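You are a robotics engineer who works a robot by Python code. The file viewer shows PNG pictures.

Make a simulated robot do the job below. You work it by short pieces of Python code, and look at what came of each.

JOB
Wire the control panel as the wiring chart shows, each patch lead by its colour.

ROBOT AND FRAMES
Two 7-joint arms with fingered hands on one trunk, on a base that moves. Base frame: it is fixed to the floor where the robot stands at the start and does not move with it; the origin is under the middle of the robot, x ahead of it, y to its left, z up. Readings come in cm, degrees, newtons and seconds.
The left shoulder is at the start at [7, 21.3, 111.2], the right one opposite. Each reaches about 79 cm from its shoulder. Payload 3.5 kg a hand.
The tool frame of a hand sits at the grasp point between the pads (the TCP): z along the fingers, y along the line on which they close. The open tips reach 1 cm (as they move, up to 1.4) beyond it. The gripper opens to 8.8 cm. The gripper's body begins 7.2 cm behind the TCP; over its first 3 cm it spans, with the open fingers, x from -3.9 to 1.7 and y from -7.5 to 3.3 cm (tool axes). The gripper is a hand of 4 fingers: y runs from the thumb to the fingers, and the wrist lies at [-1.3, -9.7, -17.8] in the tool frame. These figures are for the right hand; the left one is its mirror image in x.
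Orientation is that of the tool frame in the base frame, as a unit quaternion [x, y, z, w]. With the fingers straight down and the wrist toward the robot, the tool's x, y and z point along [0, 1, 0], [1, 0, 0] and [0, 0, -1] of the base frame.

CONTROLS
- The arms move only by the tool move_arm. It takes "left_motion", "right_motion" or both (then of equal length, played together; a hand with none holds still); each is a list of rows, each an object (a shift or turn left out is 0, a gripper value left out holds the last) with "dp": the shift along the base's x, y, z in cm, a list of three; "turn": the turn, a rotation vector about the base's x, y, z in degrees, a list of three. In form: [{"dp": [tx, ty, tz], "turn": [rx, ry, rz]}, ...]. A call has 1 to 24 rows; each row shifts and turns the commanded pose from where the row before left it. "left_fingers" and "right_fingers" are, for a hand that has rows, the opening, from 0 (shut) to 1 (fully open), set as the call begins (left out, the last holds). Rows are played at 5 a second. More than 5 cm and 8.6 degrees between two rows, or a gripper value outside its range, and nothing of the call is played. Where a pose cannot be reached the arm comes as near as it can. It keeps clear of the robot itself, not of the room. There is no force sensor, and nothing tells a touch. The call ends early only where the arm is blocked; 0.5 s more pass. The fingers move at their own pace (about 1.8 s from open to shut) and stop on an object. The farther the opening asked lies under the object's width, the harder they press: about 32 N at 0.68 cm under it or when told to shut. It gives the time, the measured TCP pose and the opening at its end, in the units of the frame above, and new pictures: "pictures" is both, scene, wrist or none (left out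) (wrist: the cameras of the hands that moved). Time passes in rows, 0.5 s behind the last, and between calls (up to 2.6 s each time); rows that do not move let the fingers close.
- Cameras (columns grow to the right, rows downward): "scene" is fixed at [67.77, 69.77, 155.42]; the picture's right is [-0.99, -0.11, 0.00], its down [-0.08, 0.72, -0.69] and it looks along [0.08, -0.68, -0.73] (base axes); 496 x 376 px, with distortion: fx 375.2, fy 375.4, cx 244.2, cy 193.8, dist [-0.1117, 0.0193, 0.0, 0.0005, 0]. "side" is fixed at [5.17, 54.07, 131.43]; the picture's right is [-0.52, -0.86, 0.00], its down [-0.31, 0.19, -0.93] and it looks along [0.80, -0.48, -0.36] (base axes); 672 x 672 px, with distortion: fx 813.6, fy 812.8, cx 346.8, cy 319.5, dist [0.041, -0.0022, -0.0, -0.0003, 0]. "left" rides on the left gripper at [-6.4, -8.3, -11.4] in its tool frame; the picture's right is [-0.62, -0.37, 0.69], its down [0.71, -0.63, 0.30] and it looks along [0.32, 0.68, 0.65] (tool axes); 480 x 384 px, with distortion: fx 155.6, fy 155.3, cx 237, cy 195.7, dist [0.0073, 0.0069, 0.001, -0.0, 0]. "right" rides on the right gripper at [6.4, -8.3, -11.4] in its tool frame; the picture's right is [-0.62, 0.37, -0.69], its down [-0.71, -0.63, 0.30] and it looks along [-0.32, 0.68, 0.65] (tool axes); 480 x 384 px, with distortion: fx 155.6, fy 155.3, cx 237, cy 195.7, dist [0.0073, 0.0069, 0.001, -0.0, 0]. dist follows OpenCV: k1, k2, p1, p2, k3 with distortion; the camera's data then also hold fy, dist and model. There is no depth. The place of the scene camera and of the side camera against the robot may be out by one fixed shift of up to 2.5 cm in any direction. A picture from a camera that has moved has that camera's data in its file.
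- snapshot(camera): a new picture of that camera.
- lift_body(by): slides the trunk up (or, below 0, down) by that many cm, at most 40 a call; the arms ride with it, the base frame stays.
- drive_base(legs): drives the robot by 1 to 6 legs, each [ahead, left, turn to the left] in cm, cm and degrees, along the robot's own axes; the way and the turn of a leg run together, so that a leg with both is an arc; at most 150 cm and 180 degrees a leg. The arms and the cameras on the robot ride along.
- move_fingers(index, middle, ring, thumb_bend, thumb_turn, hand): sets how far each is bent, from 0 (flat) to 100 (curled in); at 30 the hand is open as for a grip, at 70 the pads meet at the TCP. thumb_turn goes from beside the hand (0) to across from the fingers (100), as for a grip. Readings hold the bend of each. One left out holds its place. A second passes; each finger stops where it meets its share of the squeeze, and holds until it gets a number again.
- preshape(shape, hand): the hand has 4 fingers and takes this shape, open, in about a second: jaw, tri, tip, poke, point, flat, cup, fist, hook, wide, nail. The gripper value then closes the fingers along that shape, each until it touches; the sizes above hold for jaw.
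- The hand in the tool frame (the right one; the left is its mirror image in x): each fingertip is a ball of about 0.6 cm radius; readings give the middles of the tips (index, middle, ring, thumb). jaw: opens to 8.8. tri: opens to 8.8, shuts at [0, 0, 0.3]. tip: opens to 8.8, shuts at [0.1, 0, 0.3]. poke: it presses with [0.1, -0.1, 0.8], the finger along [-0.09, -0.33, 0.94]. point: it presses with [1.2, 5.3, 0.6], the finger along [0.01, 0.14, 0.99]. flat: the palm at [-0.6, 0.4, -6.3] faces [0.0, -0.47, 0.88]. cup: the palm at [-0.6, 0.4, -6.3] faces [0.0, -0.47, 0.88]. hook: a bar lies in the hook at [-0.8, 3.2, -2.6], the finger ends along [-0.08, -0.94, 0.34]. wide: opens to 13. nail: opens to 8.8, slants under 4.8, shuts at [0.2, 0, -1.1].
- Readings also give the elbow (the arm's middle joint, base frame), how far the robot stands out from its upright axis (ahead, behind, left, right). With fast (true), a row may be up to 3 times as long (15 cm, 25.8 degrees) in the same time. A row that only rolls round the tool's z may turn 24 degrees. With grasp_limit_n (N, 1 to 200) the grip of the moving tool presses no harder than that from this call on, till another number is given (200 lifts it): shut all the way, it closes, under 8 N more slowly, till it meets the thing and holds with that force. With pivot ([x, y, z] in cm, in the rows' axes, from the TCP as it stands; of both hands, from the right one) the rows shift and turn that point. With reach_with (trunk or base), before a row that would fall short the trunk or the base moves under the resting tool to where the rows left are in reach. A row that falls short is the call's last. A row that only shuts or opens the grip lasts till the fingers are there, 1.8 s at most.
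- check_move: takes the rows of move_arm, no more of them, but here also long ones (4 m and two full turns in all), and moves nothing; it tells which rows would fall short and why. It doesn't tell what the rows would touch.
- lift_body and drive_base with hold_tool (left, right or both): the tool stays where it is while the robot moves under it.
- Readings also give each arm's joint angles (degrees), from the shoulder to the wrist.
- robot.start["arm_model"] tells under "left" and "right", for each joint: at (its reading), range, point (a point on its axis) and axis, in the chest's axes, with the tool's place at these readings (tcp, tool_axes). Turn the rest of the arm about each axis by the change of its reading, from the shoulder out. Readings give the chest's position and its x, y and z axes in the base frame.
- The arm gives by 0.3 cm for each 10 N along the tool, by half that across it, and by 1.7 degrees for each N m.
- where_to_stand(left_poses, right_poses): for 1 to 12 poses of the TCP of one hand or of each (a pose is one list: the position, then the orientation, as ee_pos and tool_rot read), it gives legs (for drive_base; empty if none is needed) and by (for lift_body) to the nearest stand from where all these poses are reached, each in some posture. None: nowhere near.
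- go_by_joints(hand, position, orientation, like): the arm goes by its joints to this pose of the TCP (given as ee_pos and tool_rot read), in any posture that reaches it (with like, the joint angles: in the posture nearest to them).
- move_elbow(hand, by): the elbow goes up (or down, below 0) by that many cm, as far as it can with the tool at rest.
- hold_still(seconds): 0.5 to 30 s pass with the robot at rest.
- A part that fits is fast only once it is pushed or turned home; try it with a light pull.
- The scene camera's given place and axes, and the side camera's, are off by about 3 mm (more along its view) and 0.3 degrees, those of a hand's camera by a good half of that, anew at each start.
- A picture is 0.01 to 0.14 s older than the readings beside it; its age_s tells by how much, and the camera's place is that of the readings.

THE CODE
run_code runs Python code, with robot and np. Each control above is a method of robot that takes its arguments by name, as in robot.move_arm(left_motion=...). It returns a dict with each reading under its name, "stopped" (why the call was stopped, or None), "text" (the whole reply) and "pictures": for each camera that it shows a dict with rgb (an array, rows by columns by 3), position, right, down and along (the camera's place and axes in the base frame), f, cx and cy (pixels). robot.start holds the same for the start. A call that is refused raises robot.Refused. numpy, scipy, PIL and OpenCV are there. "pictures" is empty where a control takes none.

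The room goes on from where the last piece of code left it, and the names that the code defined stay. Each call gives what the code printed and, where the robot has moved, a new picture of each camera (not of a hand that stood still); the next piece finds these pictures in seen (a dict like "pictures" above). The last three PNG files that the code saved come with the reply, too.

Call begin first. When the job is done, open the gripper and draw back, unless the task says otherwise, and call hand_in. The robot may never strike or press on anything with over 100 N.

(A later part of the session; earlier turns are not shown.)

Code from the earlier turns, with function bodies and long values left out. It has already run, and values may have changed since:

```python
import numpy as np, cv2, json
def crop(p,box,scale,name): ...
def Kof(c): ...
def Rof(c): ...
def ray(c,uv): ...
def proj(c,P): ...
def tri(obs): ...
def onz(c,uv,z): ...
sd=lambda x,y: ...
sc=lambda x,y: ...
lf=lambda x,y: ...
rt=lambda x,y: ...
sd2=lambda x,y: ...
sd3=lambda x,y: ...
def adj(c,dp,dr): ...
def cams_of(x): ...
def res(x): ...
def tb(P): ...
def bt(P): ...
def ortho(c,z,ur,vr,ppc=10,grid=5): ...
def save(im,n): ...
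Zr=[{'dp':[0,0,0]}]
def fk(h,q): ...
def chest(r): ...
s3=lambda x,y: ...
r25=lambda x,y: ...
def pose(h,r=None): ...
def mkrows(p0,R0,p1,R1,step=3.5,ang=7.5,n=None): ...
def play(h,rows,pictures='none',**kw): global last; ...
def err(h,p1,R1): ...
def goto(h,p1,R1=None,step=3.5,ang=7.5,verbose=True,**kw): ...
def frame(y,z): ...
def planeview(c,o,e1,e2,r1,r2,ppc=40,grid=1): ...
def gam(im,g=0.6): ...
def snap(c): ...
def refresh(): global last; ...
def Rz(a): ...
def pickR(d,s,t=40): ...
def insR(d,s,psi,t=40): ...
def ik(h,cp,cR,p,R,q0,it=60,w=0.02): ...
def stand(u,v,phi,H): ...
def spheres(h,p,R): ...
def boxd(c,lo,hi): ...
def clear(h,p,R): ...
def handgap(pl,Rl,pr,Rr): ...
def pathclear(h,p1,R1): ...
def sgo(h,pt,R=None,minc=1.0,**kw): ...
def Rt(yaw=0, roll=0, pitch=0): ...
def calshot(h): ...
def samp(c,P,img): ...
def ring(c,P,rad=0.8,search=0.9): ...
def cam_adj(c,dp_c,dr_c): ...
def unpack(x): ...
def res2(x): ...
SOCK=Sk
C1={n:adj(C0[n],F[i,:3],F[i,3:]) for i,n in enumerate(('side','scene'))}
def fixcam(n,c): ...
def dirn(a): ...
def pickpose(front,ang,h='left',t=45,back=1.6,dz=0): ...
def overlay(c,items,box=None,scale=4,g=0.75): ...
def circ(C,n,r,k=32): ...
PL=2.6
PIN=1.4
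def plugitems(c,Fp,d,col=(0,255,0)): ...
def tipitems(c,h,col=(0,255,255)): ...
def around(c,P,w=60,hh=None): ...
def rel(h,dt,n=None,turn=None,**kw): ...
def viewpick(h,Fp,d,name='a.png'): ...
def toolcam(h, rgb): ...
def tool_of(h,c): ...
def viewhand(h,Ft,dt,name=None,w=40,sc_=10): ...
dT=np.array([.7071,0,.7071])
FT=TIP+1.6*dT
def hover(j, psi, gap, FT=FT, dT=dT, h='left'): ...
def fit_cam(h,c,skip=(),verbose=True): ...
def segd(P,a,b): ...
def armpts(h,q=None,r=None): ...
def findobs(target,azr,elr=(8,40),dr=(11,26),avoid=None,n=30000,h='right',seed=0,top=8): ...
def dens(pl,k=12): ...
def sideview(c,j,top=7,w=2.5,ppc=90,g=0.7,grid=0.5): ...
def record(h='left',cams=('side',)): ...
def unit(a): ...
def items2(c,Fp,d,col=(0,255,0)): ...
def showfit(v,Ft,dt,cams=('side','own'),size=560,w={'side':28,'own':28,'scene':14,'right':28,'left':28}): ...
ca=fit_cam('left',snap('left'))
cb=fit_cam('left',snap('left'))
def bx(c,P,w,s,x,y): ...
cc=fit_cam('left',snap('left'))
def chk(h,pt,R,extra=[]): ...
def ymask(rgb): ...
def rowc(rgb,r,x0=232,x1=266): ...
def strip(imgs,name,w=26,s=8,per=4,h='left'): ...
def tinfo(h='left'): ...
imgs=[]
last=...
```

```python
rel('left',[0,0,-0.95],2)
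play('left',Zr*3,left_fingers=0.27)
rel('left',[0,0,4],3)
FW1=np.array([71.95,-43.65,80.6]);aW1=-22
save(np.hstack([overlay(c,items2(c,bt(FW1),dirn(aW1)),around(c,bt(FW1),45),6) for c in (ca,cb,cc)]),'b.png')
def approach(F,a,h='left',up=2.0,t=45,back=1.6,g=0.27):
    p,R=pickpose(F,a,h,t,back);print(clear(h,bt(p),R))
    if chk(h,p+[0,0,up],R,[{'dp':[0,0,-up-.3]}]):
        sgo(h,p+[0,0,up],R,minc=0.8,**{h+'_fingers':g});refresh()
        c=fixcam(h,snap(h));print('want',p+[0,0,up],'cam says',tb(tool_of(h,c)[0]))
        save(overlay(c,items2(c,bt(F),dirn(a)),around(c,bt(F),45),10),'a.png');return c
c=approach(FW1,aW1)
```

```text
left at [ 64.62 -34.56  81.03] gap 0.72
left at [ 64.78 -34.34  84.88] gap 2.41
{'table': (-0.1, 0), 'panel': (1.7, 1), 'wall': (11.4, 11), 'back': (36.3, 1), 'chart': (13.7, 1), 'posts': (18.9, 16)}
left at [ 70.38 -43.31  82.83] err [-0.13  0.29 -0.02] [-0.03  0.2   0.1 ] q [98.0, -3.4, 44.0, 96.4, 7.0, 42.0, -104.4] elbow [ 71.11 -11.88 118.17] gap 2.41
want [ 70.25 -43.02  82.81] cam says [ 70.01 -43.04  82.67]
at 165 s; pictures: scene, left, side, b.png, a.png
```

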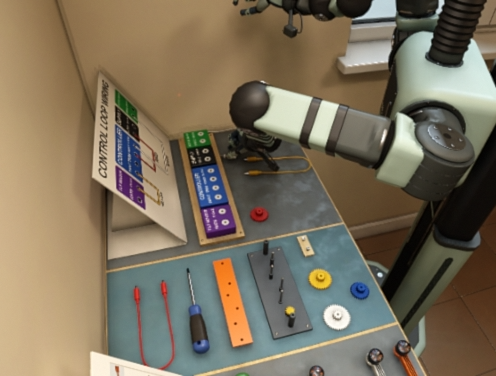

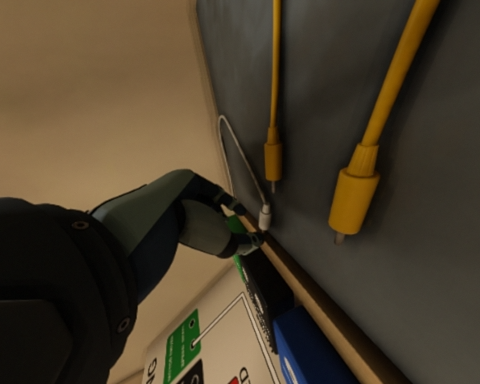

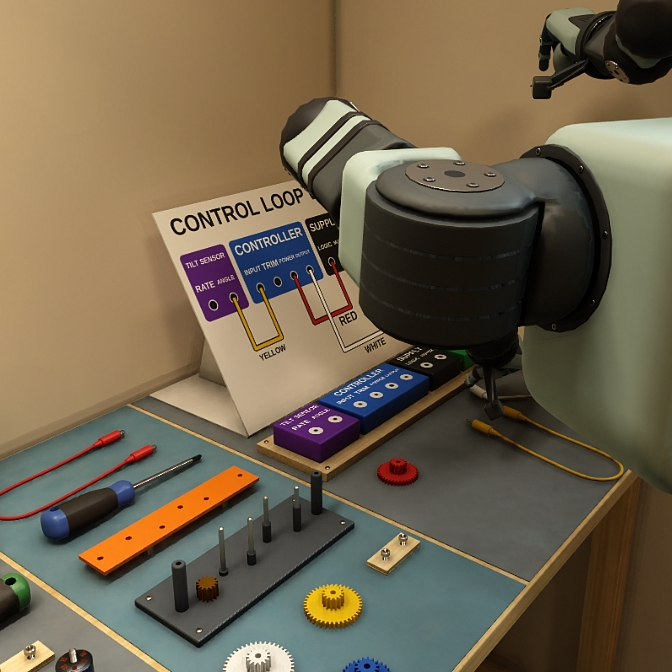

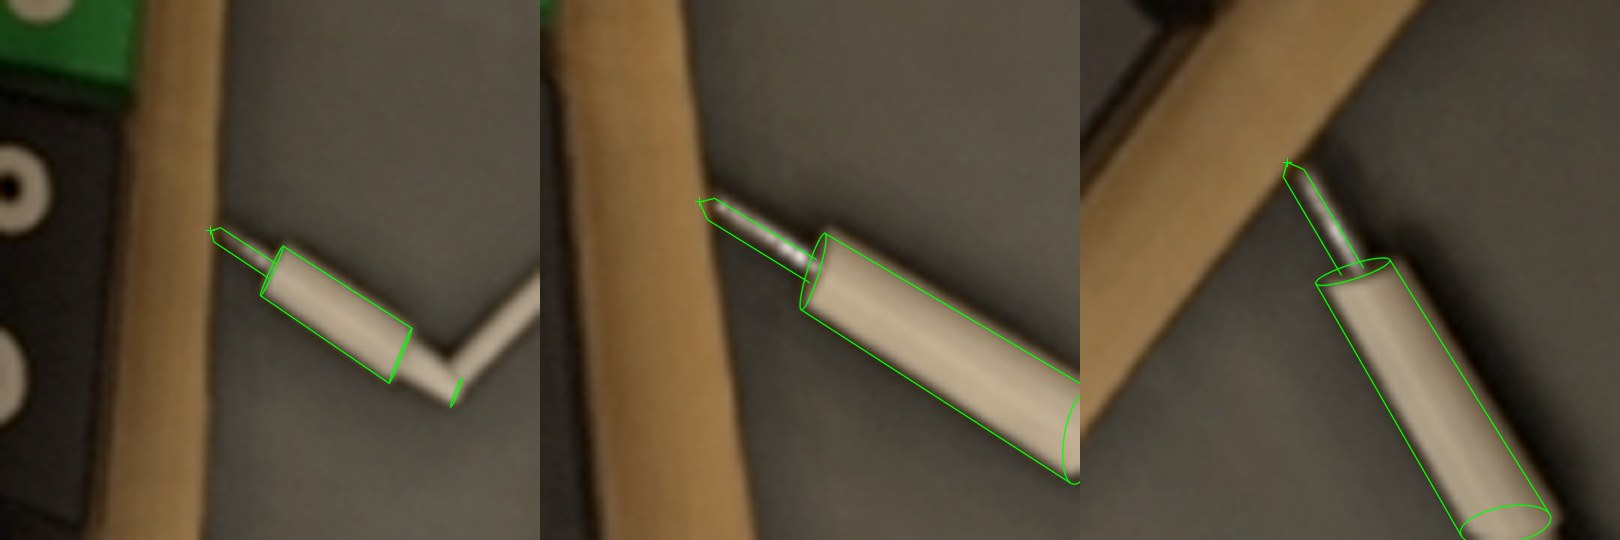

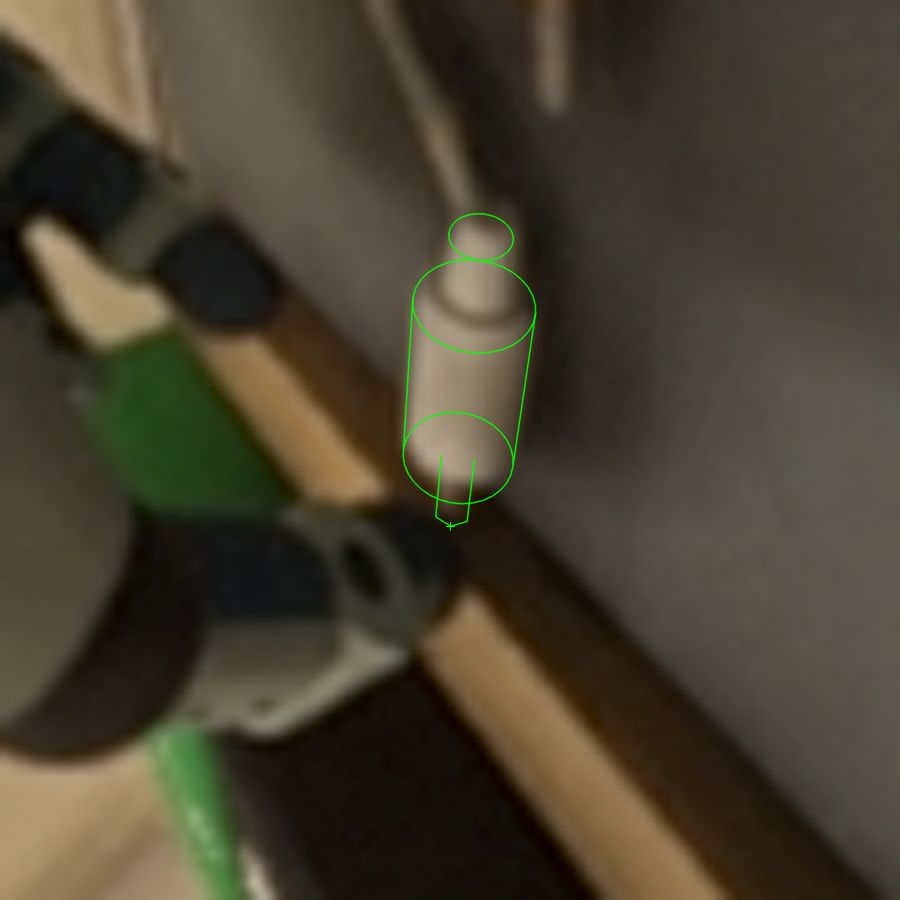

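```python
def grab(dxy=(0,0),dz=-2.05,N=8,h='left',lift=2.0):
    imgs=[]
    play(h,[{'dp':bt([dxy[0],dxy[1],-0.5]).tolist()}]+[{'dp':[0,0,(dz+.5)/3]}]*3+Zr,pictures='wrist');imgs.append(last['pictures'][h]['rgb']);print(tb(pose(h)[0]),tinfo(h))
    play(h,Zr*8,pictures='wrist',grasp_limit_n=N,**{h+'_fingers':0});imgs.append(last['pictures'][h]['rgb']);print(tinfo(h))
    if lift:
        play(h,[{'dp':[0,0,lift/3]}]*3+Zr,pictures='wrist');imgs.append(last['pictures'][h]['rgb']);print(tinfo(h))
    strip(imgs,'a.png',per=3,s=10,h=h)
grab((0,0.05))
```

```text
[ 70.17 -43.09  80.79] (165.8, 2.38, [0.05, 1.8, 0.31], [0.16, -1.9, 0.33])
(167.7, 0.29, [0.01, 1.03, 0.51], [0.0, -0.82, 0.23])
(168.8, 0.28, [-0.04, 0.92, 0.46], [0.02, -1.01, 0.31])
at 169 s; pictures: scene, left, side, a.png
```

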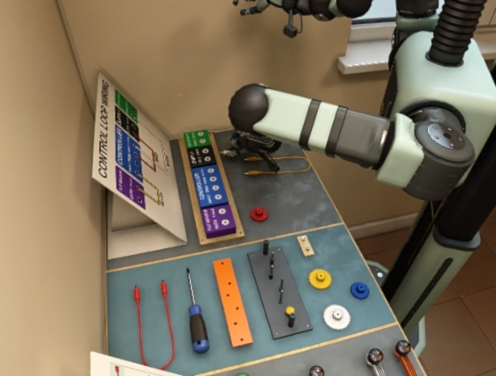

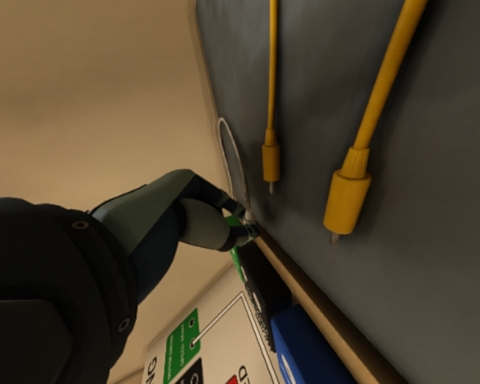

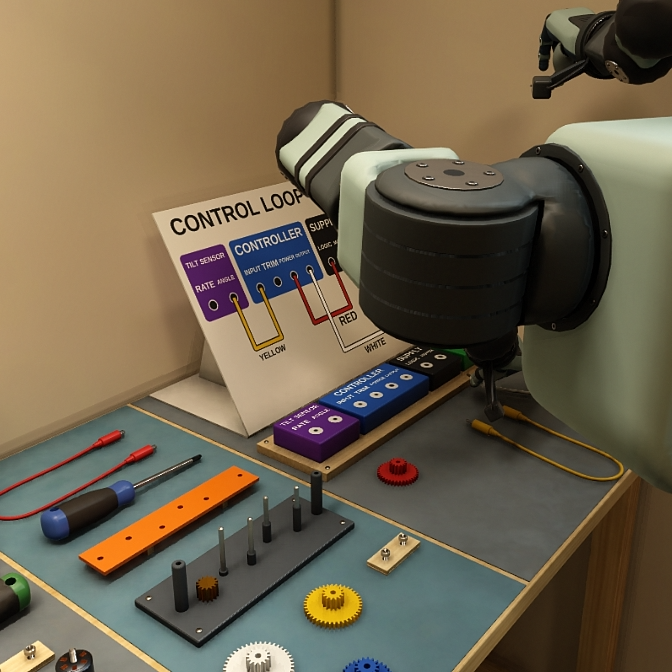

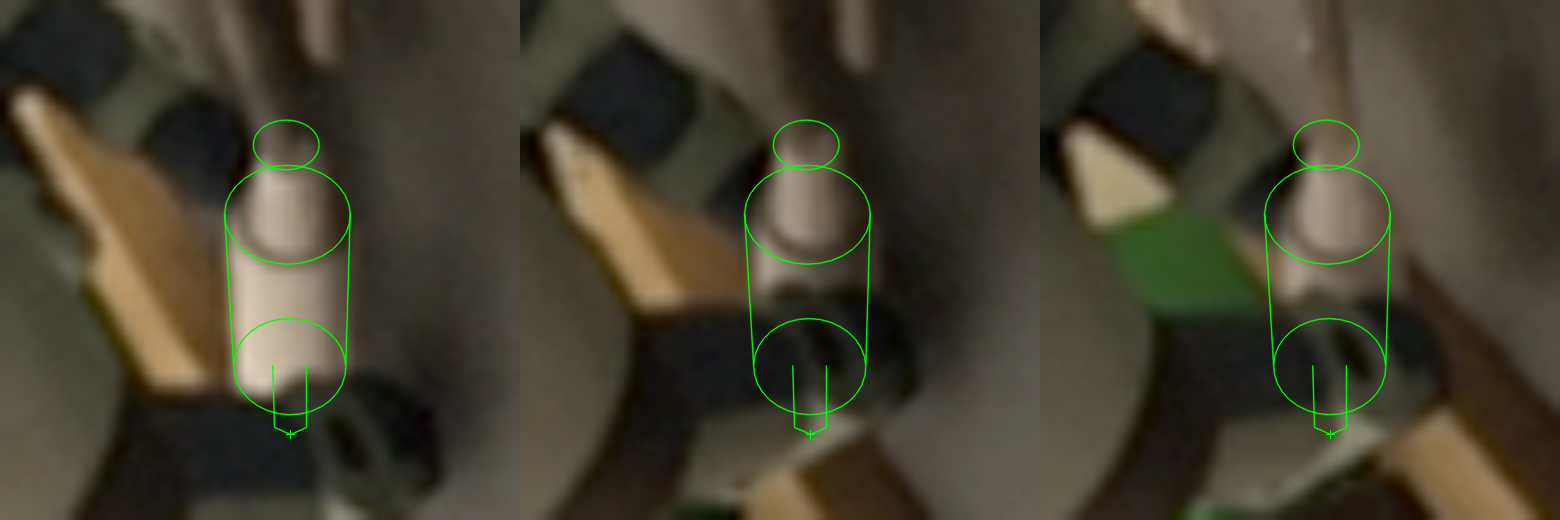

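```python
pr,Rr=pose('right');print(tb(pr))
Rp=Rt(-35,-10,-85)
if chk('right',[58,-46,148],Rp): sgo('right',[58,-46,148],Rp)
rel('left',[-2,0,6],3)
last=robot.lift_body(by=6);print(tb(pose('left')[0]))
Rm=Rt(-60,-10,0)
if chk('left',[66,-44,104],Rm): sgo('left',[66,-44,104],Rm,step=2.5)
refresh();viewhand('left',FT,dT,'a.png',w=30,sc_=10);
```

```text
[ 65.96 -46.21 122.89]
right hand would fall short: row 2, 3, 4, 5, 6, 7, 8 (row 2: joint 1, 5 at its end (1 is at the shoulder); short by 3.2 cm and 4.0 degrees; another posture of the arm reaches the last pose; with reach_with the robot looks for a place from which the rows are in reach)
left at [ 68.13 -42.93  88.79] gap 0.28
[ 68.27 -43.    94.79]
left at [ 65.97 -43.89 104.03] err [ 0.03 -0.11 -0.03] [ 0.09 -0.14 -0.01] q [93.4, 4.8, 98.0, 91.8, 69.1, 21.8, -35.3] elbow [ 73.13  -8.93 124.26] gap 0.25
at 176 s; pictures: scene, right, left, side, a.png
```

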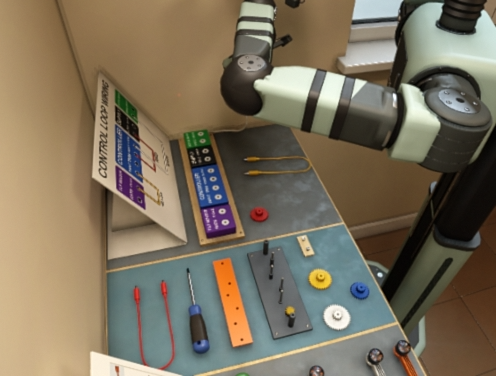

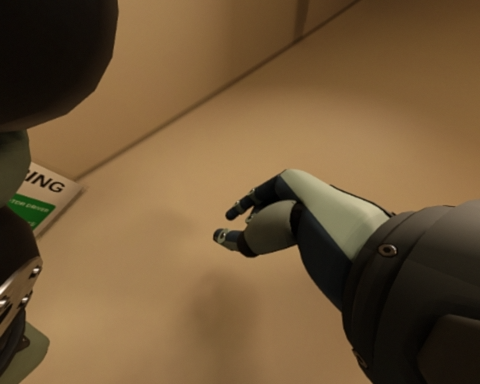

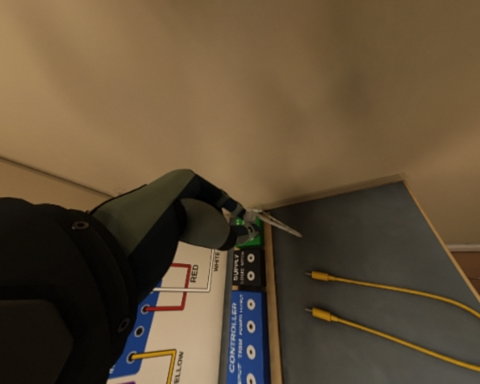

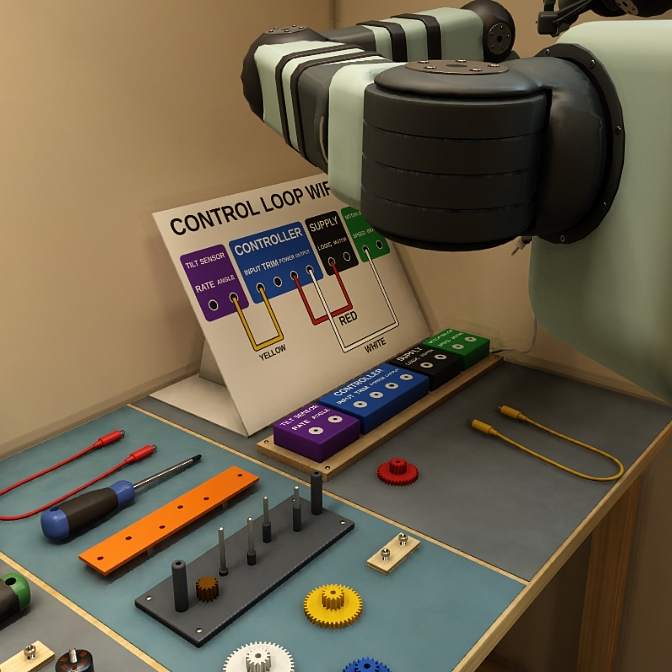

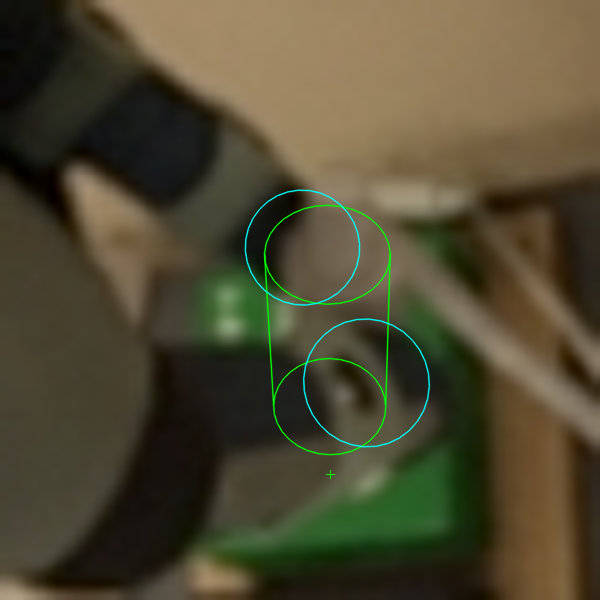

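```python
for pt,R in [([48,-42,97],Rt(-90,-10,0)),([44,-42,95],Rt(-100,-10,0)),([44,-42,95],Rt(-90,-30,0)),([44,-42,92],Rt(-90,-10,0)),([44,-42,92],Rt(-70,-10,0))]:
    print(pt,chk('left',pt,R),pathclear('left',bt(pt),R))
```

```text
left hand would fall short: row 2, 3, 4, 5, 6 (row 2: the arm would meet the other arm; short by 2.0 cm and 3.0 degrees; another posture of the arm reaches the last pose; with reach_with the robot looks for a place from which the rows are in reach)
[48, -42, 97] False {'table': 16.1, 'panel': 20.7, 'wall': 10.3, 'back': 36.0, 'chart': 27.5, 'posts': 35.1, 'other': np.float64(3.1)}
left hand would fall short: row 2 (row 2: the arm would meet the other arm; short by 2.1 cm and 4.0 degrees; another posture of the arm reaches the last pose; with reach_with the robot looks for a place from which the rows are in reach)
[44, -42, 95] False {'table': 14.4, 'panel': 20.7, 'wall': 10.3, 'back': 36.0, 'chart': 27.5, 'posts': 35.1, 'other': np.float64(3.2)}
[44, -42, 95] True {'table': 14.5, 'panel': 20.7, 'wall': 10.3, 'back': 36.0, 'chart': 27.5, 'posts': 31.5, 'other': np.float64(3.2)}
[44, -42, 92] True {'table': 11.6, 'panel': 20.6, 'wall': 10.3, 'back': 36.0, 'chart': 27.5, 'posts': 33.3, 'other': np.float64(3.2)}
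left hand would fall short: row 2, 3, 4, 5, 6, 7, 8 (row 2: the arm would meet the other arm; short by 3.0 cm and 1.0 degrees; another posture of the arm reaches the last pose; with reach_with the robot looks for a place from which the rows are in reach)
[44, -42, 92] False {'table': 11.5, 'panel': 20.6, 'wall': 10.3, 'back': 36.0, 'chart': 27.5, 'posts': 34.3, 'other': np.float64(3.2)}
at 177 s; pictures: scene, side
```

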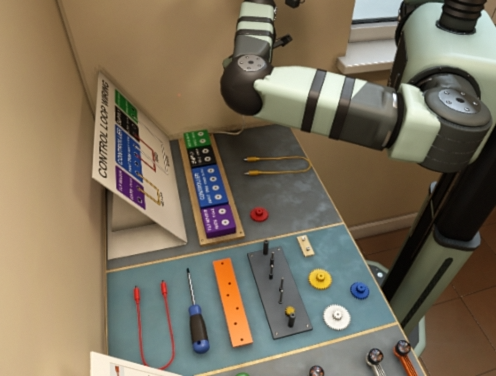

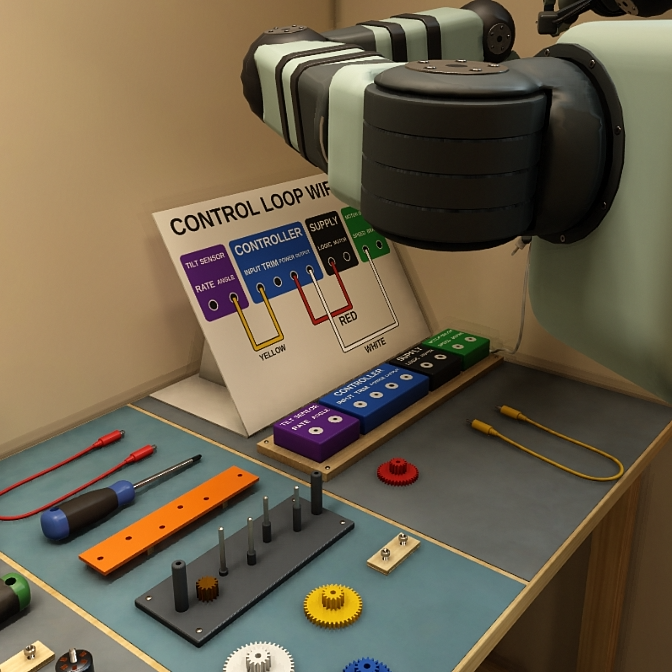

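```python
Rm=Rt(-90,-30,0)
ims=[]
for pt in ([55,-42,98],[48,-42,96]):
    if not chk('left',pt,Rm): break
    sgo('left',pt,Rm,step=1.5);refresh();cn=fixcam('scene',snap('scene'));ims.append(overlay(cn,[],(170,70,330,200),5))
save(np.hstack(ims),'b.png')
viewhand('left',FT,dT,'a.png',w=30,sc_=10);
```

```text
left at [ 54.94 -41.85  97.86] err [ 0.06 -0.15  0.14] [ 0.32 -0.22  0.16] q [76.9, 9.8, 97.2, 94.9, 50.3, 1.8, -61.9] elbow [ 73.95  -6.58 115.86] gap 0.29
left at [ 47.94 -42.09  96.32] err [ 0.06  0.09 -0.32] [ 0.43  0.13 -0.09] q [74.2, 4.1, 94.5, 101.0, 48.6, 12.5, -55.6] elbow [ 71.98  -8.79 114.1 ] gap 0.29
at 182 s; pictures: scene, left, side, b.png, a.png
```

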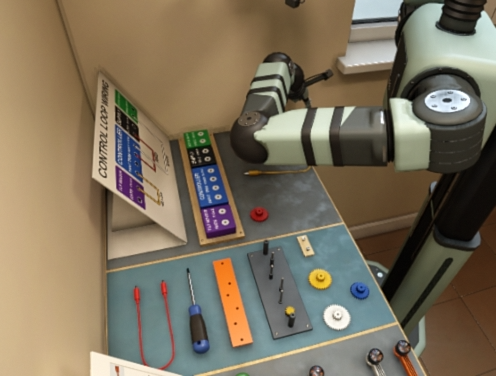

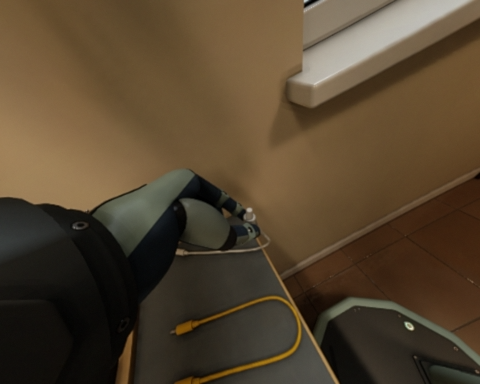

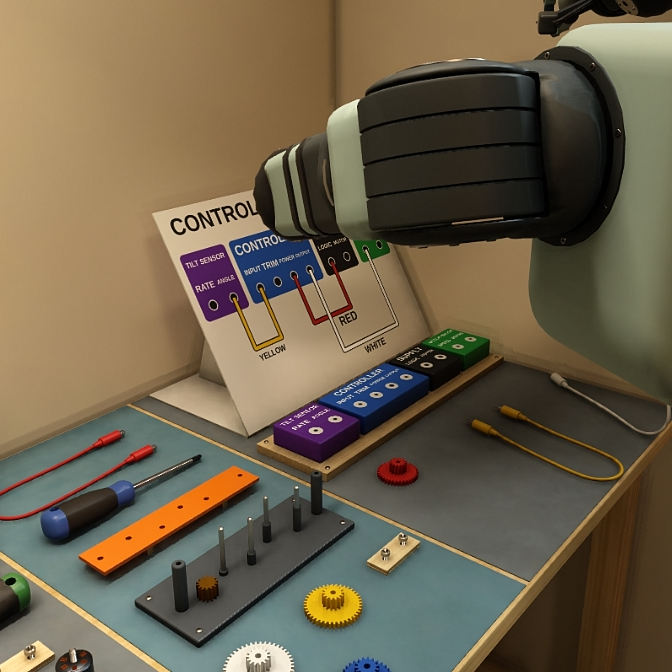

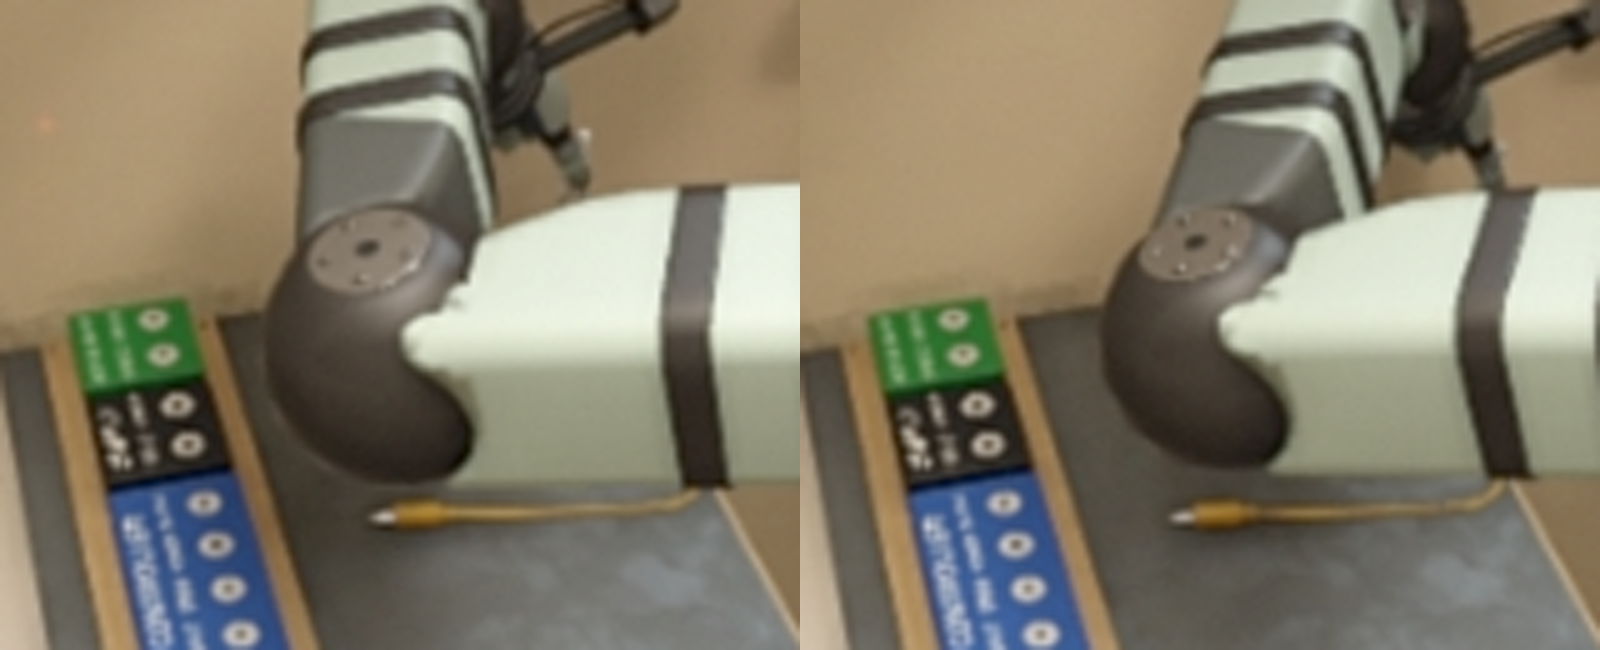

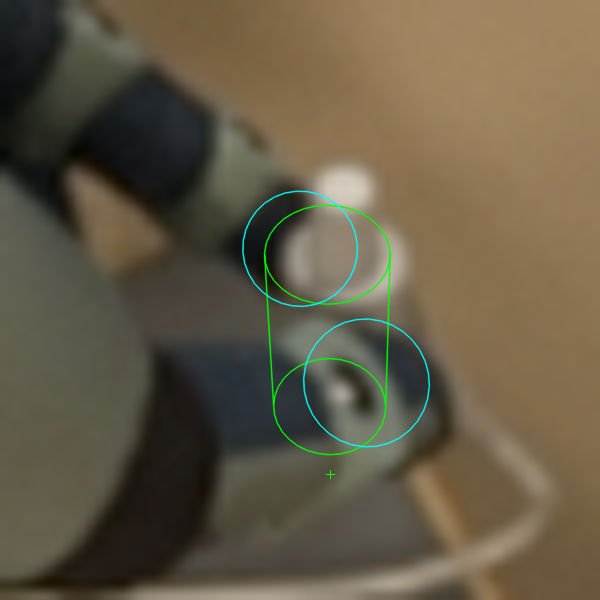

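```python
print(tb(onz(C1['side'],(557,379),80.6)))
ims=[];hs_=[]
for pt in ([52,-34,94],[60,-33,94]):
    if not chk('left',pt,Rm): break
    sgo('left',pt,Rm,step=2,pictures='wrist');cl=fixcam('left',last['pictures']['left']);cs=fixcam('side',snap('side'));ims.append(overlay(cs,[],(440,300,672,500),3));hs_.append(cl['rgb'])
save(np.hstack(ims),'b.png');strip(hs_,'a.png',per=2,s=10)
```

```text
[ 63.88 -53.56  80.6 ]
left at [ 51.97 -34.17  93.93] err [0.03 0.17 0.07] [-0.14  0.23 -0.05] q [70.6, 21.3, 92.8, 114.5, 46.5, 11.9, -60.4] elbow [ 75.11  -0.1  113.1 ] gap 0.29
left at [ 59.98 -32.88  93.87] err [ 0.02 -0.12  0.13] [-0.39 -0.35 -0.14] q [73.6, 28.7, 94.0, 106.3, 46.8, -1.9, -68.7] elbow [ 75.77   3.23 114.71] gap 0.29
at 185 s; pictures: scene, left, side, b.png, a.png
```

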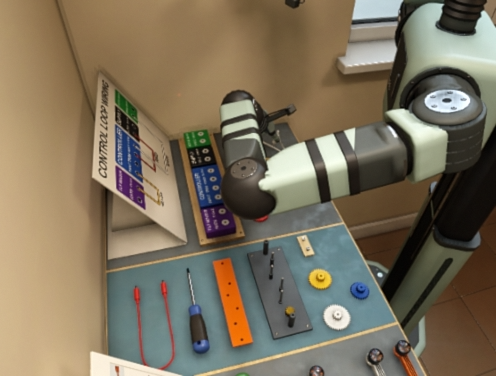

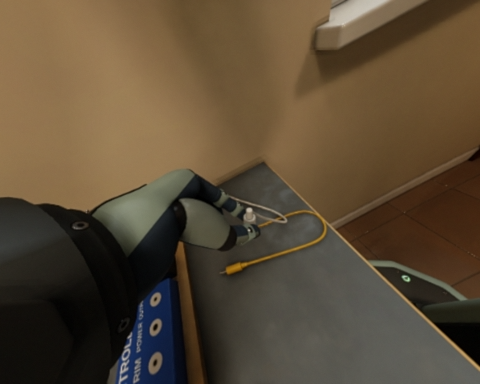

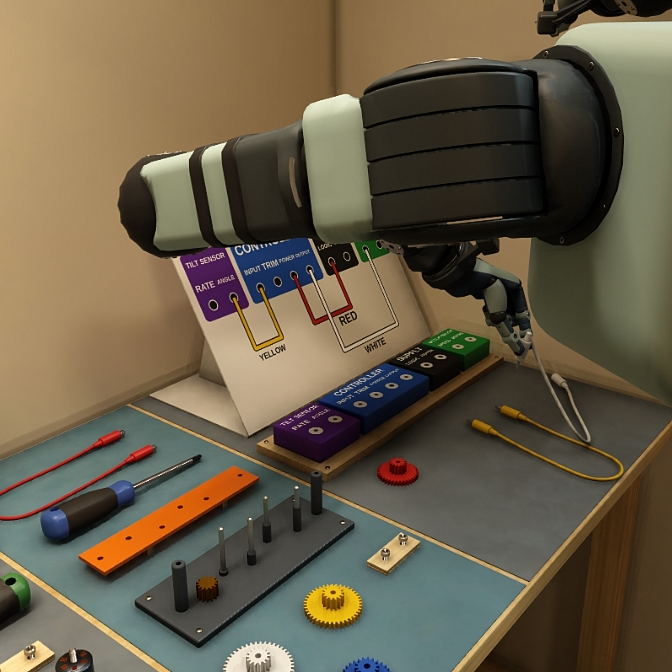

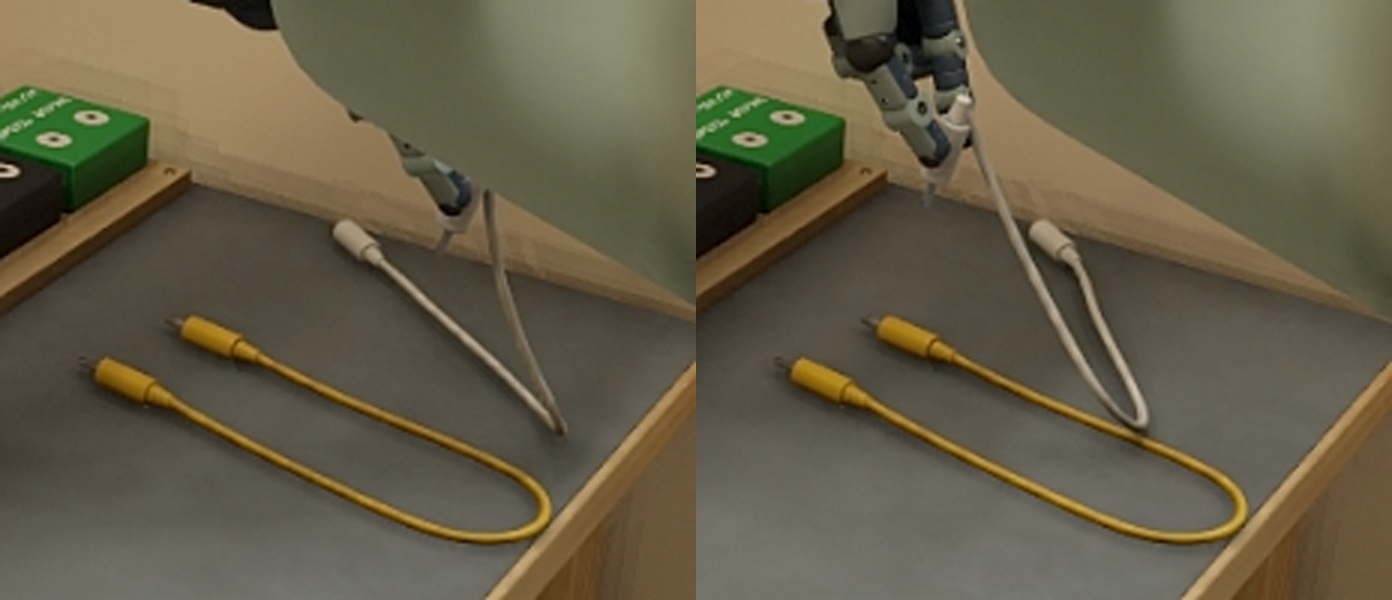

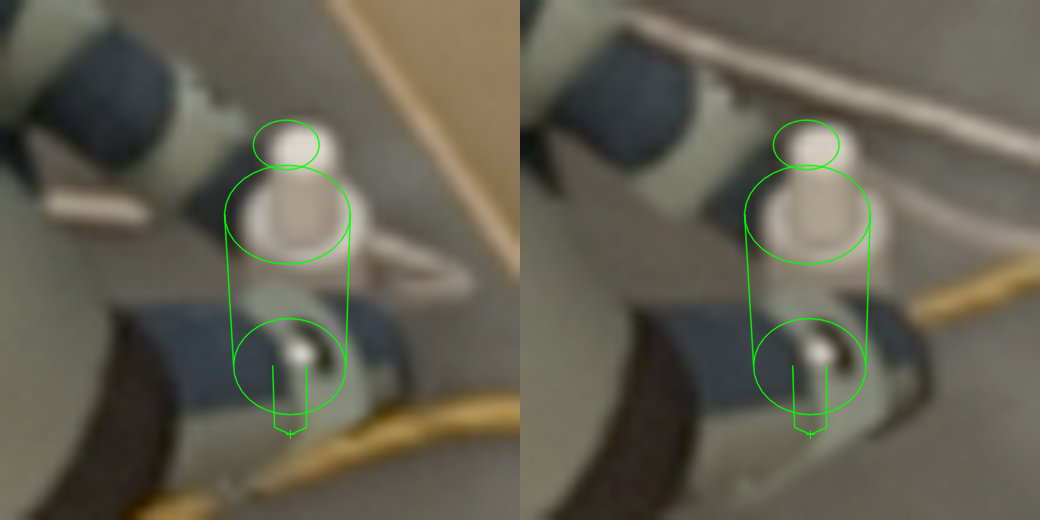

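```python
hT=np.array([-.7071,0,.7071]);yT=np.array([0,1.,0])
FT1=FT+0.15*hT;dT1=dT.copy()
ph,Rh=hover(5,50,1.0,FT1,dT1)
if chk('left',ph+[0,0,3],Rh,[{'dp':[0,0,-4.6]}]):
    sgo('left',ph+[0,0,3],Rh,step=2.5);sgo('left',ph,Rh,step=1.5)
v=record()
save(showfit(v,FT1,dT1,size=728),'a.png');save(sideview(v['side'],5)[0],'b.png')
print(tb(v['p']+v['R']@(FT1+PIN*dT1)-SOCK[5]),tb(v['R']@dT1))
```

```text
left at [ 77.66 -34.7   91.09] err [-0.12  0.02  0.01] [0.08 0.21 0.12] q [58.5, 38.9, 103.2, 94.8, 26.8, 11.8, -53.2] elbow [ 74.16   9.59 109.59] gap 0.29
left at [ 77.47 -34.85  88.39] err [ 0.08  0.17 -0.29] [0.05 0.31 0.1 ] q [56.2, 37.5, 100.9, 91.4, 22.6, 10.5, -56.4] elbow [ 73.55   9.3  108.28] gap 0.29
left sockets [2, 3, 4, 6, 7, 8, 9] corr [-0.04 -0.04  0.08  0.01  0.01  0.04] cost 0.7
[-0.07  0.01  1.2 ] [ 0. -0. -1.]
at 189 s; pictures: scene, left, side, a.png, b.png
```

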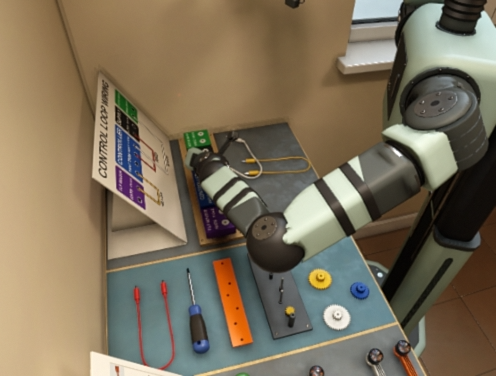

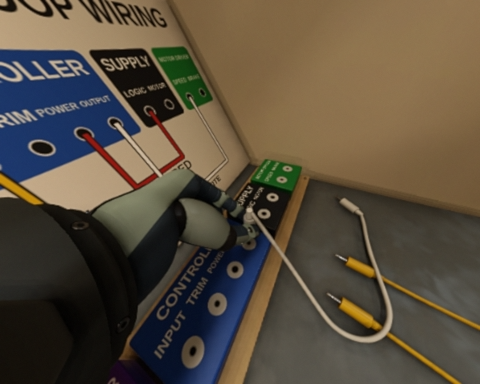

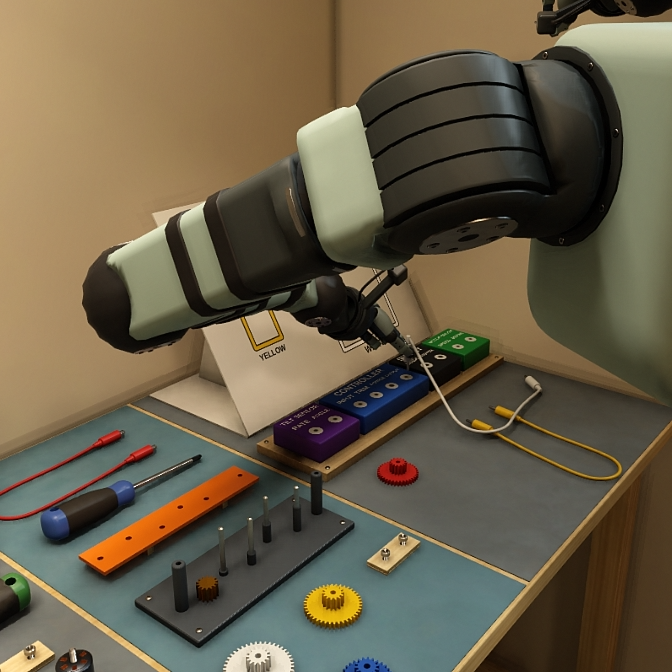

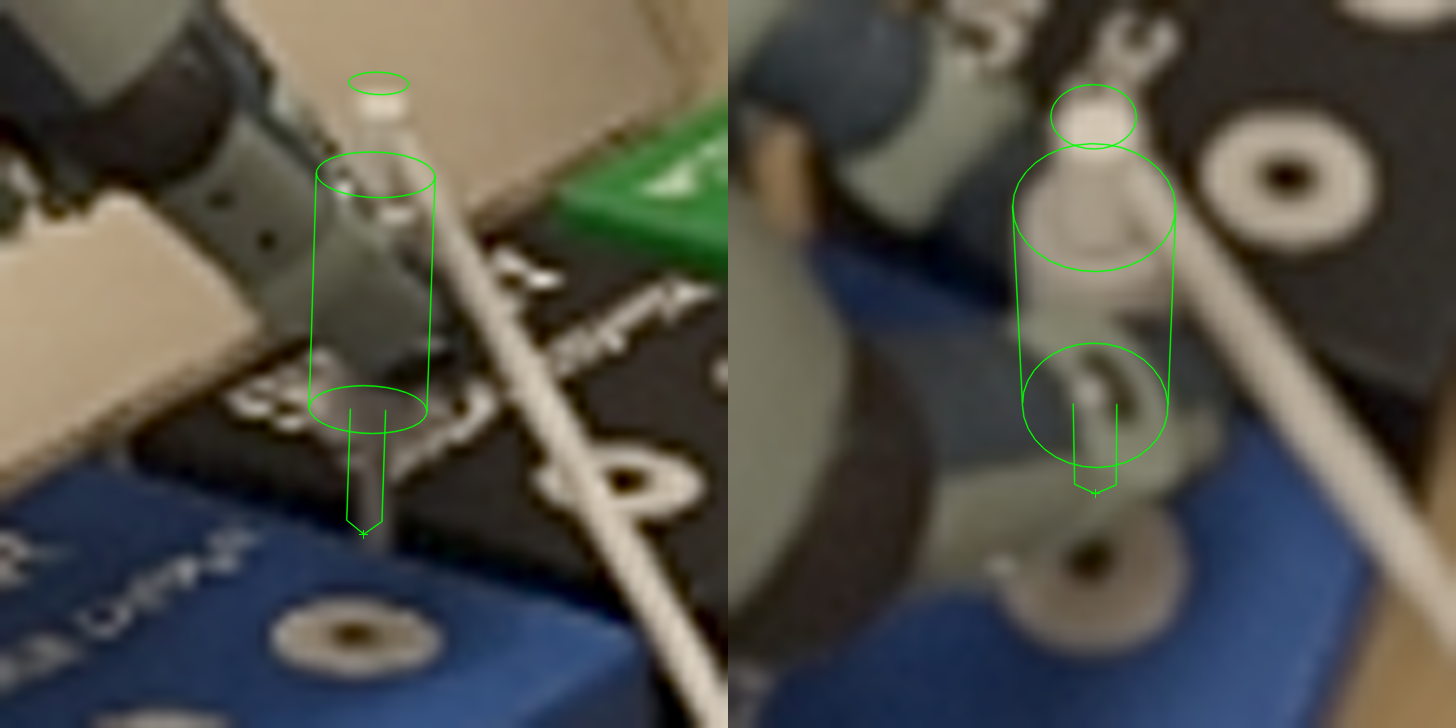

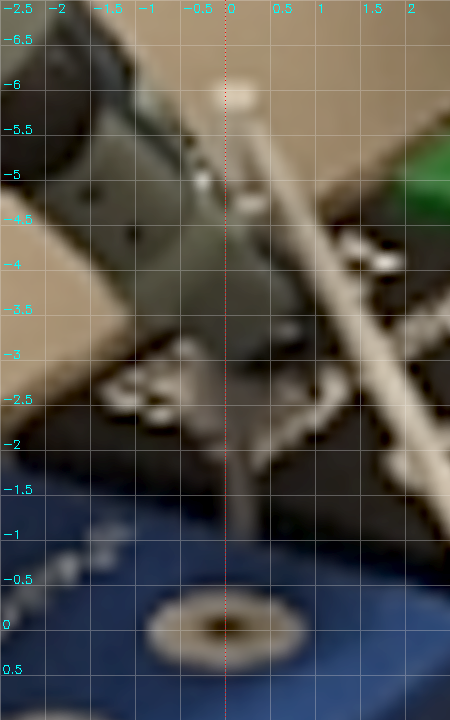

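```python
va=v
rel('left',[0,0,0],turn=[0,0,55],pivot=v['R']@FT1)
vb=record()
def sv(v,j,g=0.5,ppc=120,top=6.5,w=1.6):
    im,e1=sideview(v['side'],j,top=top,w=w,ppc=ppc,g=g);return im
save(np.hstack([sv(va,5),sv(vb,5)]),'b.png');save(showfit(vb,FT1,dT1,size=728),'a.png')
print(tb(vb['p']+vb['R']@(FT1+PIN*dT1)-SOCK[5]),tb(vb['R']@dT1))
```

```text
left at [ 77.25 -34.39  88.21] gap 0.29
left sockets [6, 7, 8, 9] corr [ 0.14 -0.07 -0.06  0.02  0.05 -0.06] cost 1.8
[-0.03  0.13  1.15] [ 0. -0. -1.]
at 192 s; pictures: scene, left, side, b.png, a.png
```

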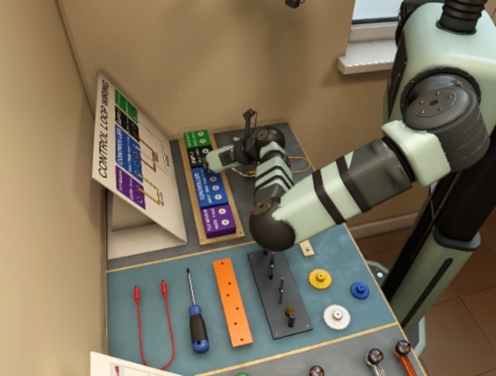

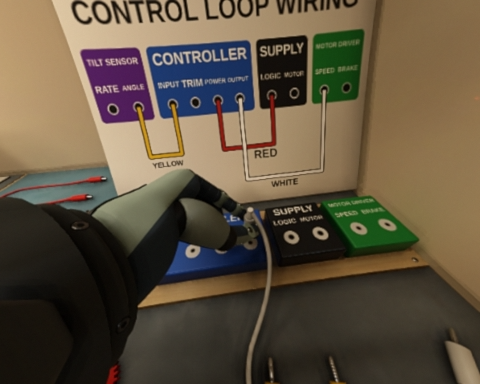

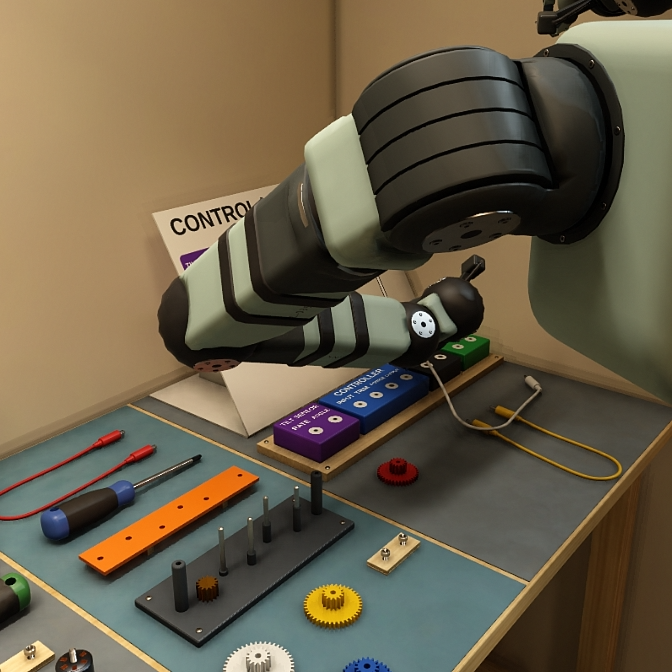

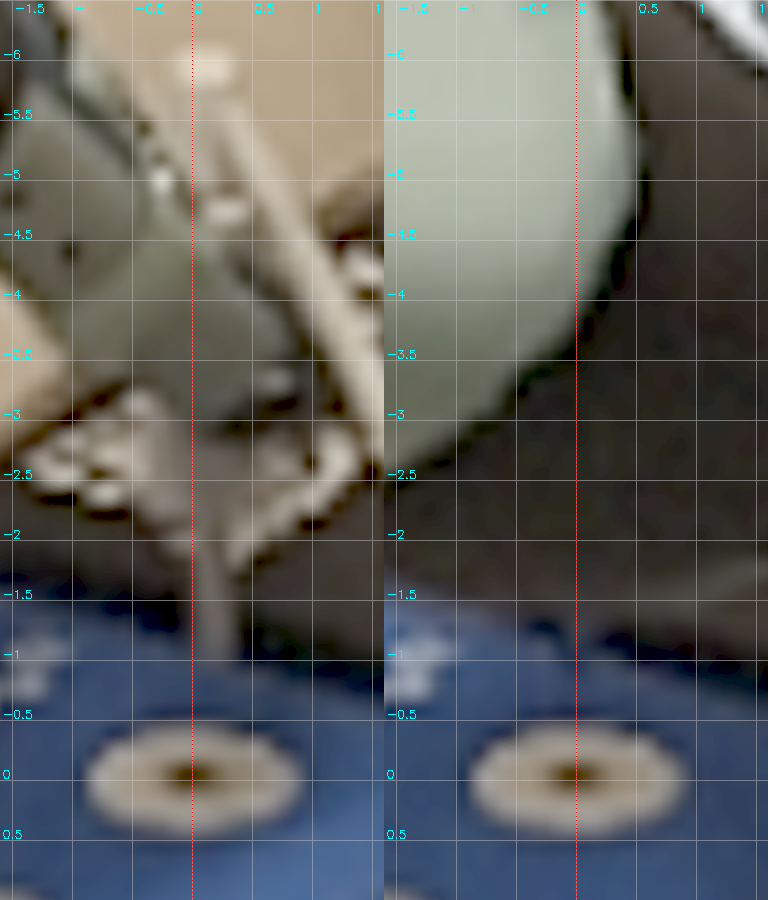

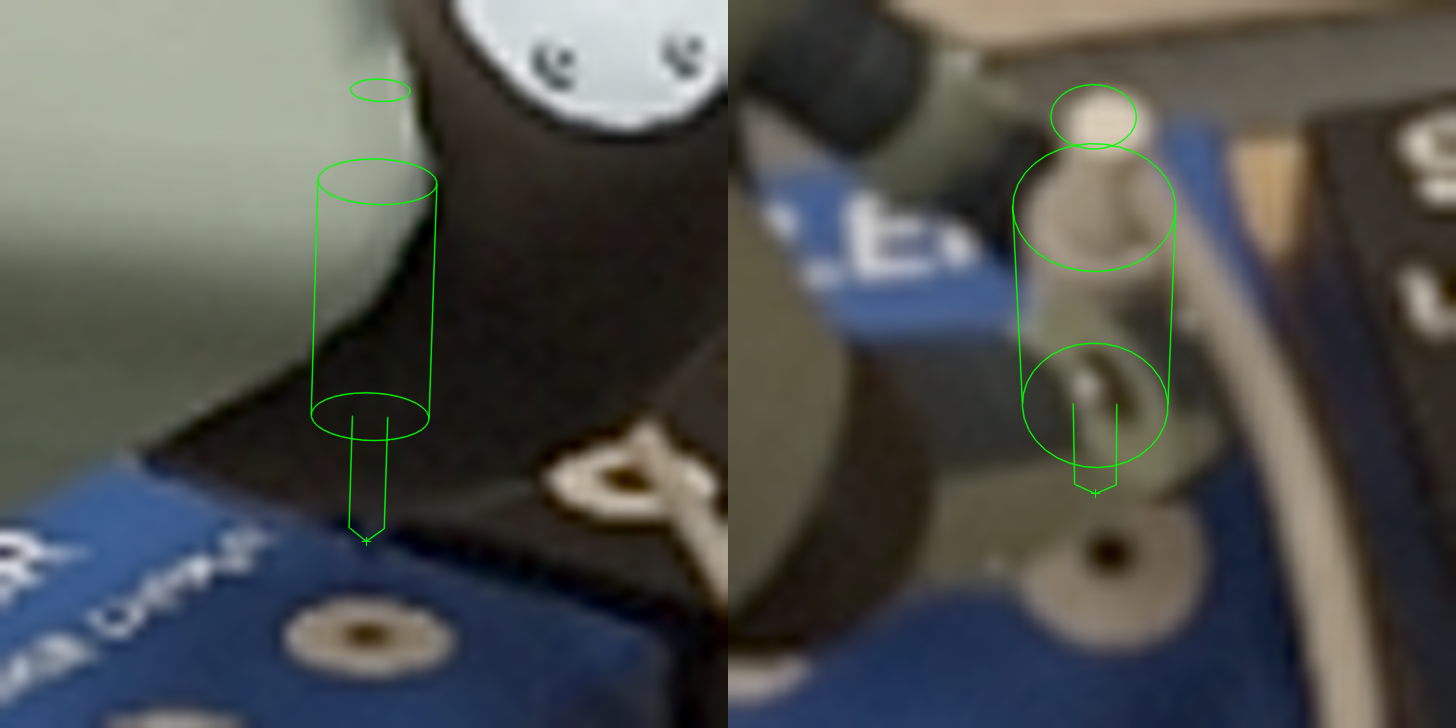

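```python
FT1=FT+0.33*hT+0.2*yT+0.25*dT
rel('left',[0,0,0],turn=[0,0,-50],pivot=vb['R']@FT1)
v=record();off=tb(v['p']+v['R']@(FT1+PIN*dT1)-SOCK[5]);print(off)
rel('left',[-off[0],-off[1],0.25-off[2]],2)
v=record();print(tb(v['p']+v['R']@(FT1+PIN*dT1)-SOCK[5]))
save(sv(v,5),'b.png');save(showfit(v,FT1,dT1,size=728),'a.png')
```

```text
left at [ 77.64 -34.53  88.28] gap 0.18
left sockets [2, 3, 4, 6, 7, 8, 9] corr [-0.02 -0.07  0.01  0.01  0.01  0.03] cost 0.5
[0.26 0.02 1.  ]
left at [ 77.46 -34.43  87.42] gap 0.18
left sockets [2, 3, 4, 6, 7, 8, 9] corr [0.05 0.07 0.04 0.04 0.08 0.01] cost 1.9
[0.   0.03 0.16]
at 197 s; pictures: scene, left, side, b.png, a.png
```

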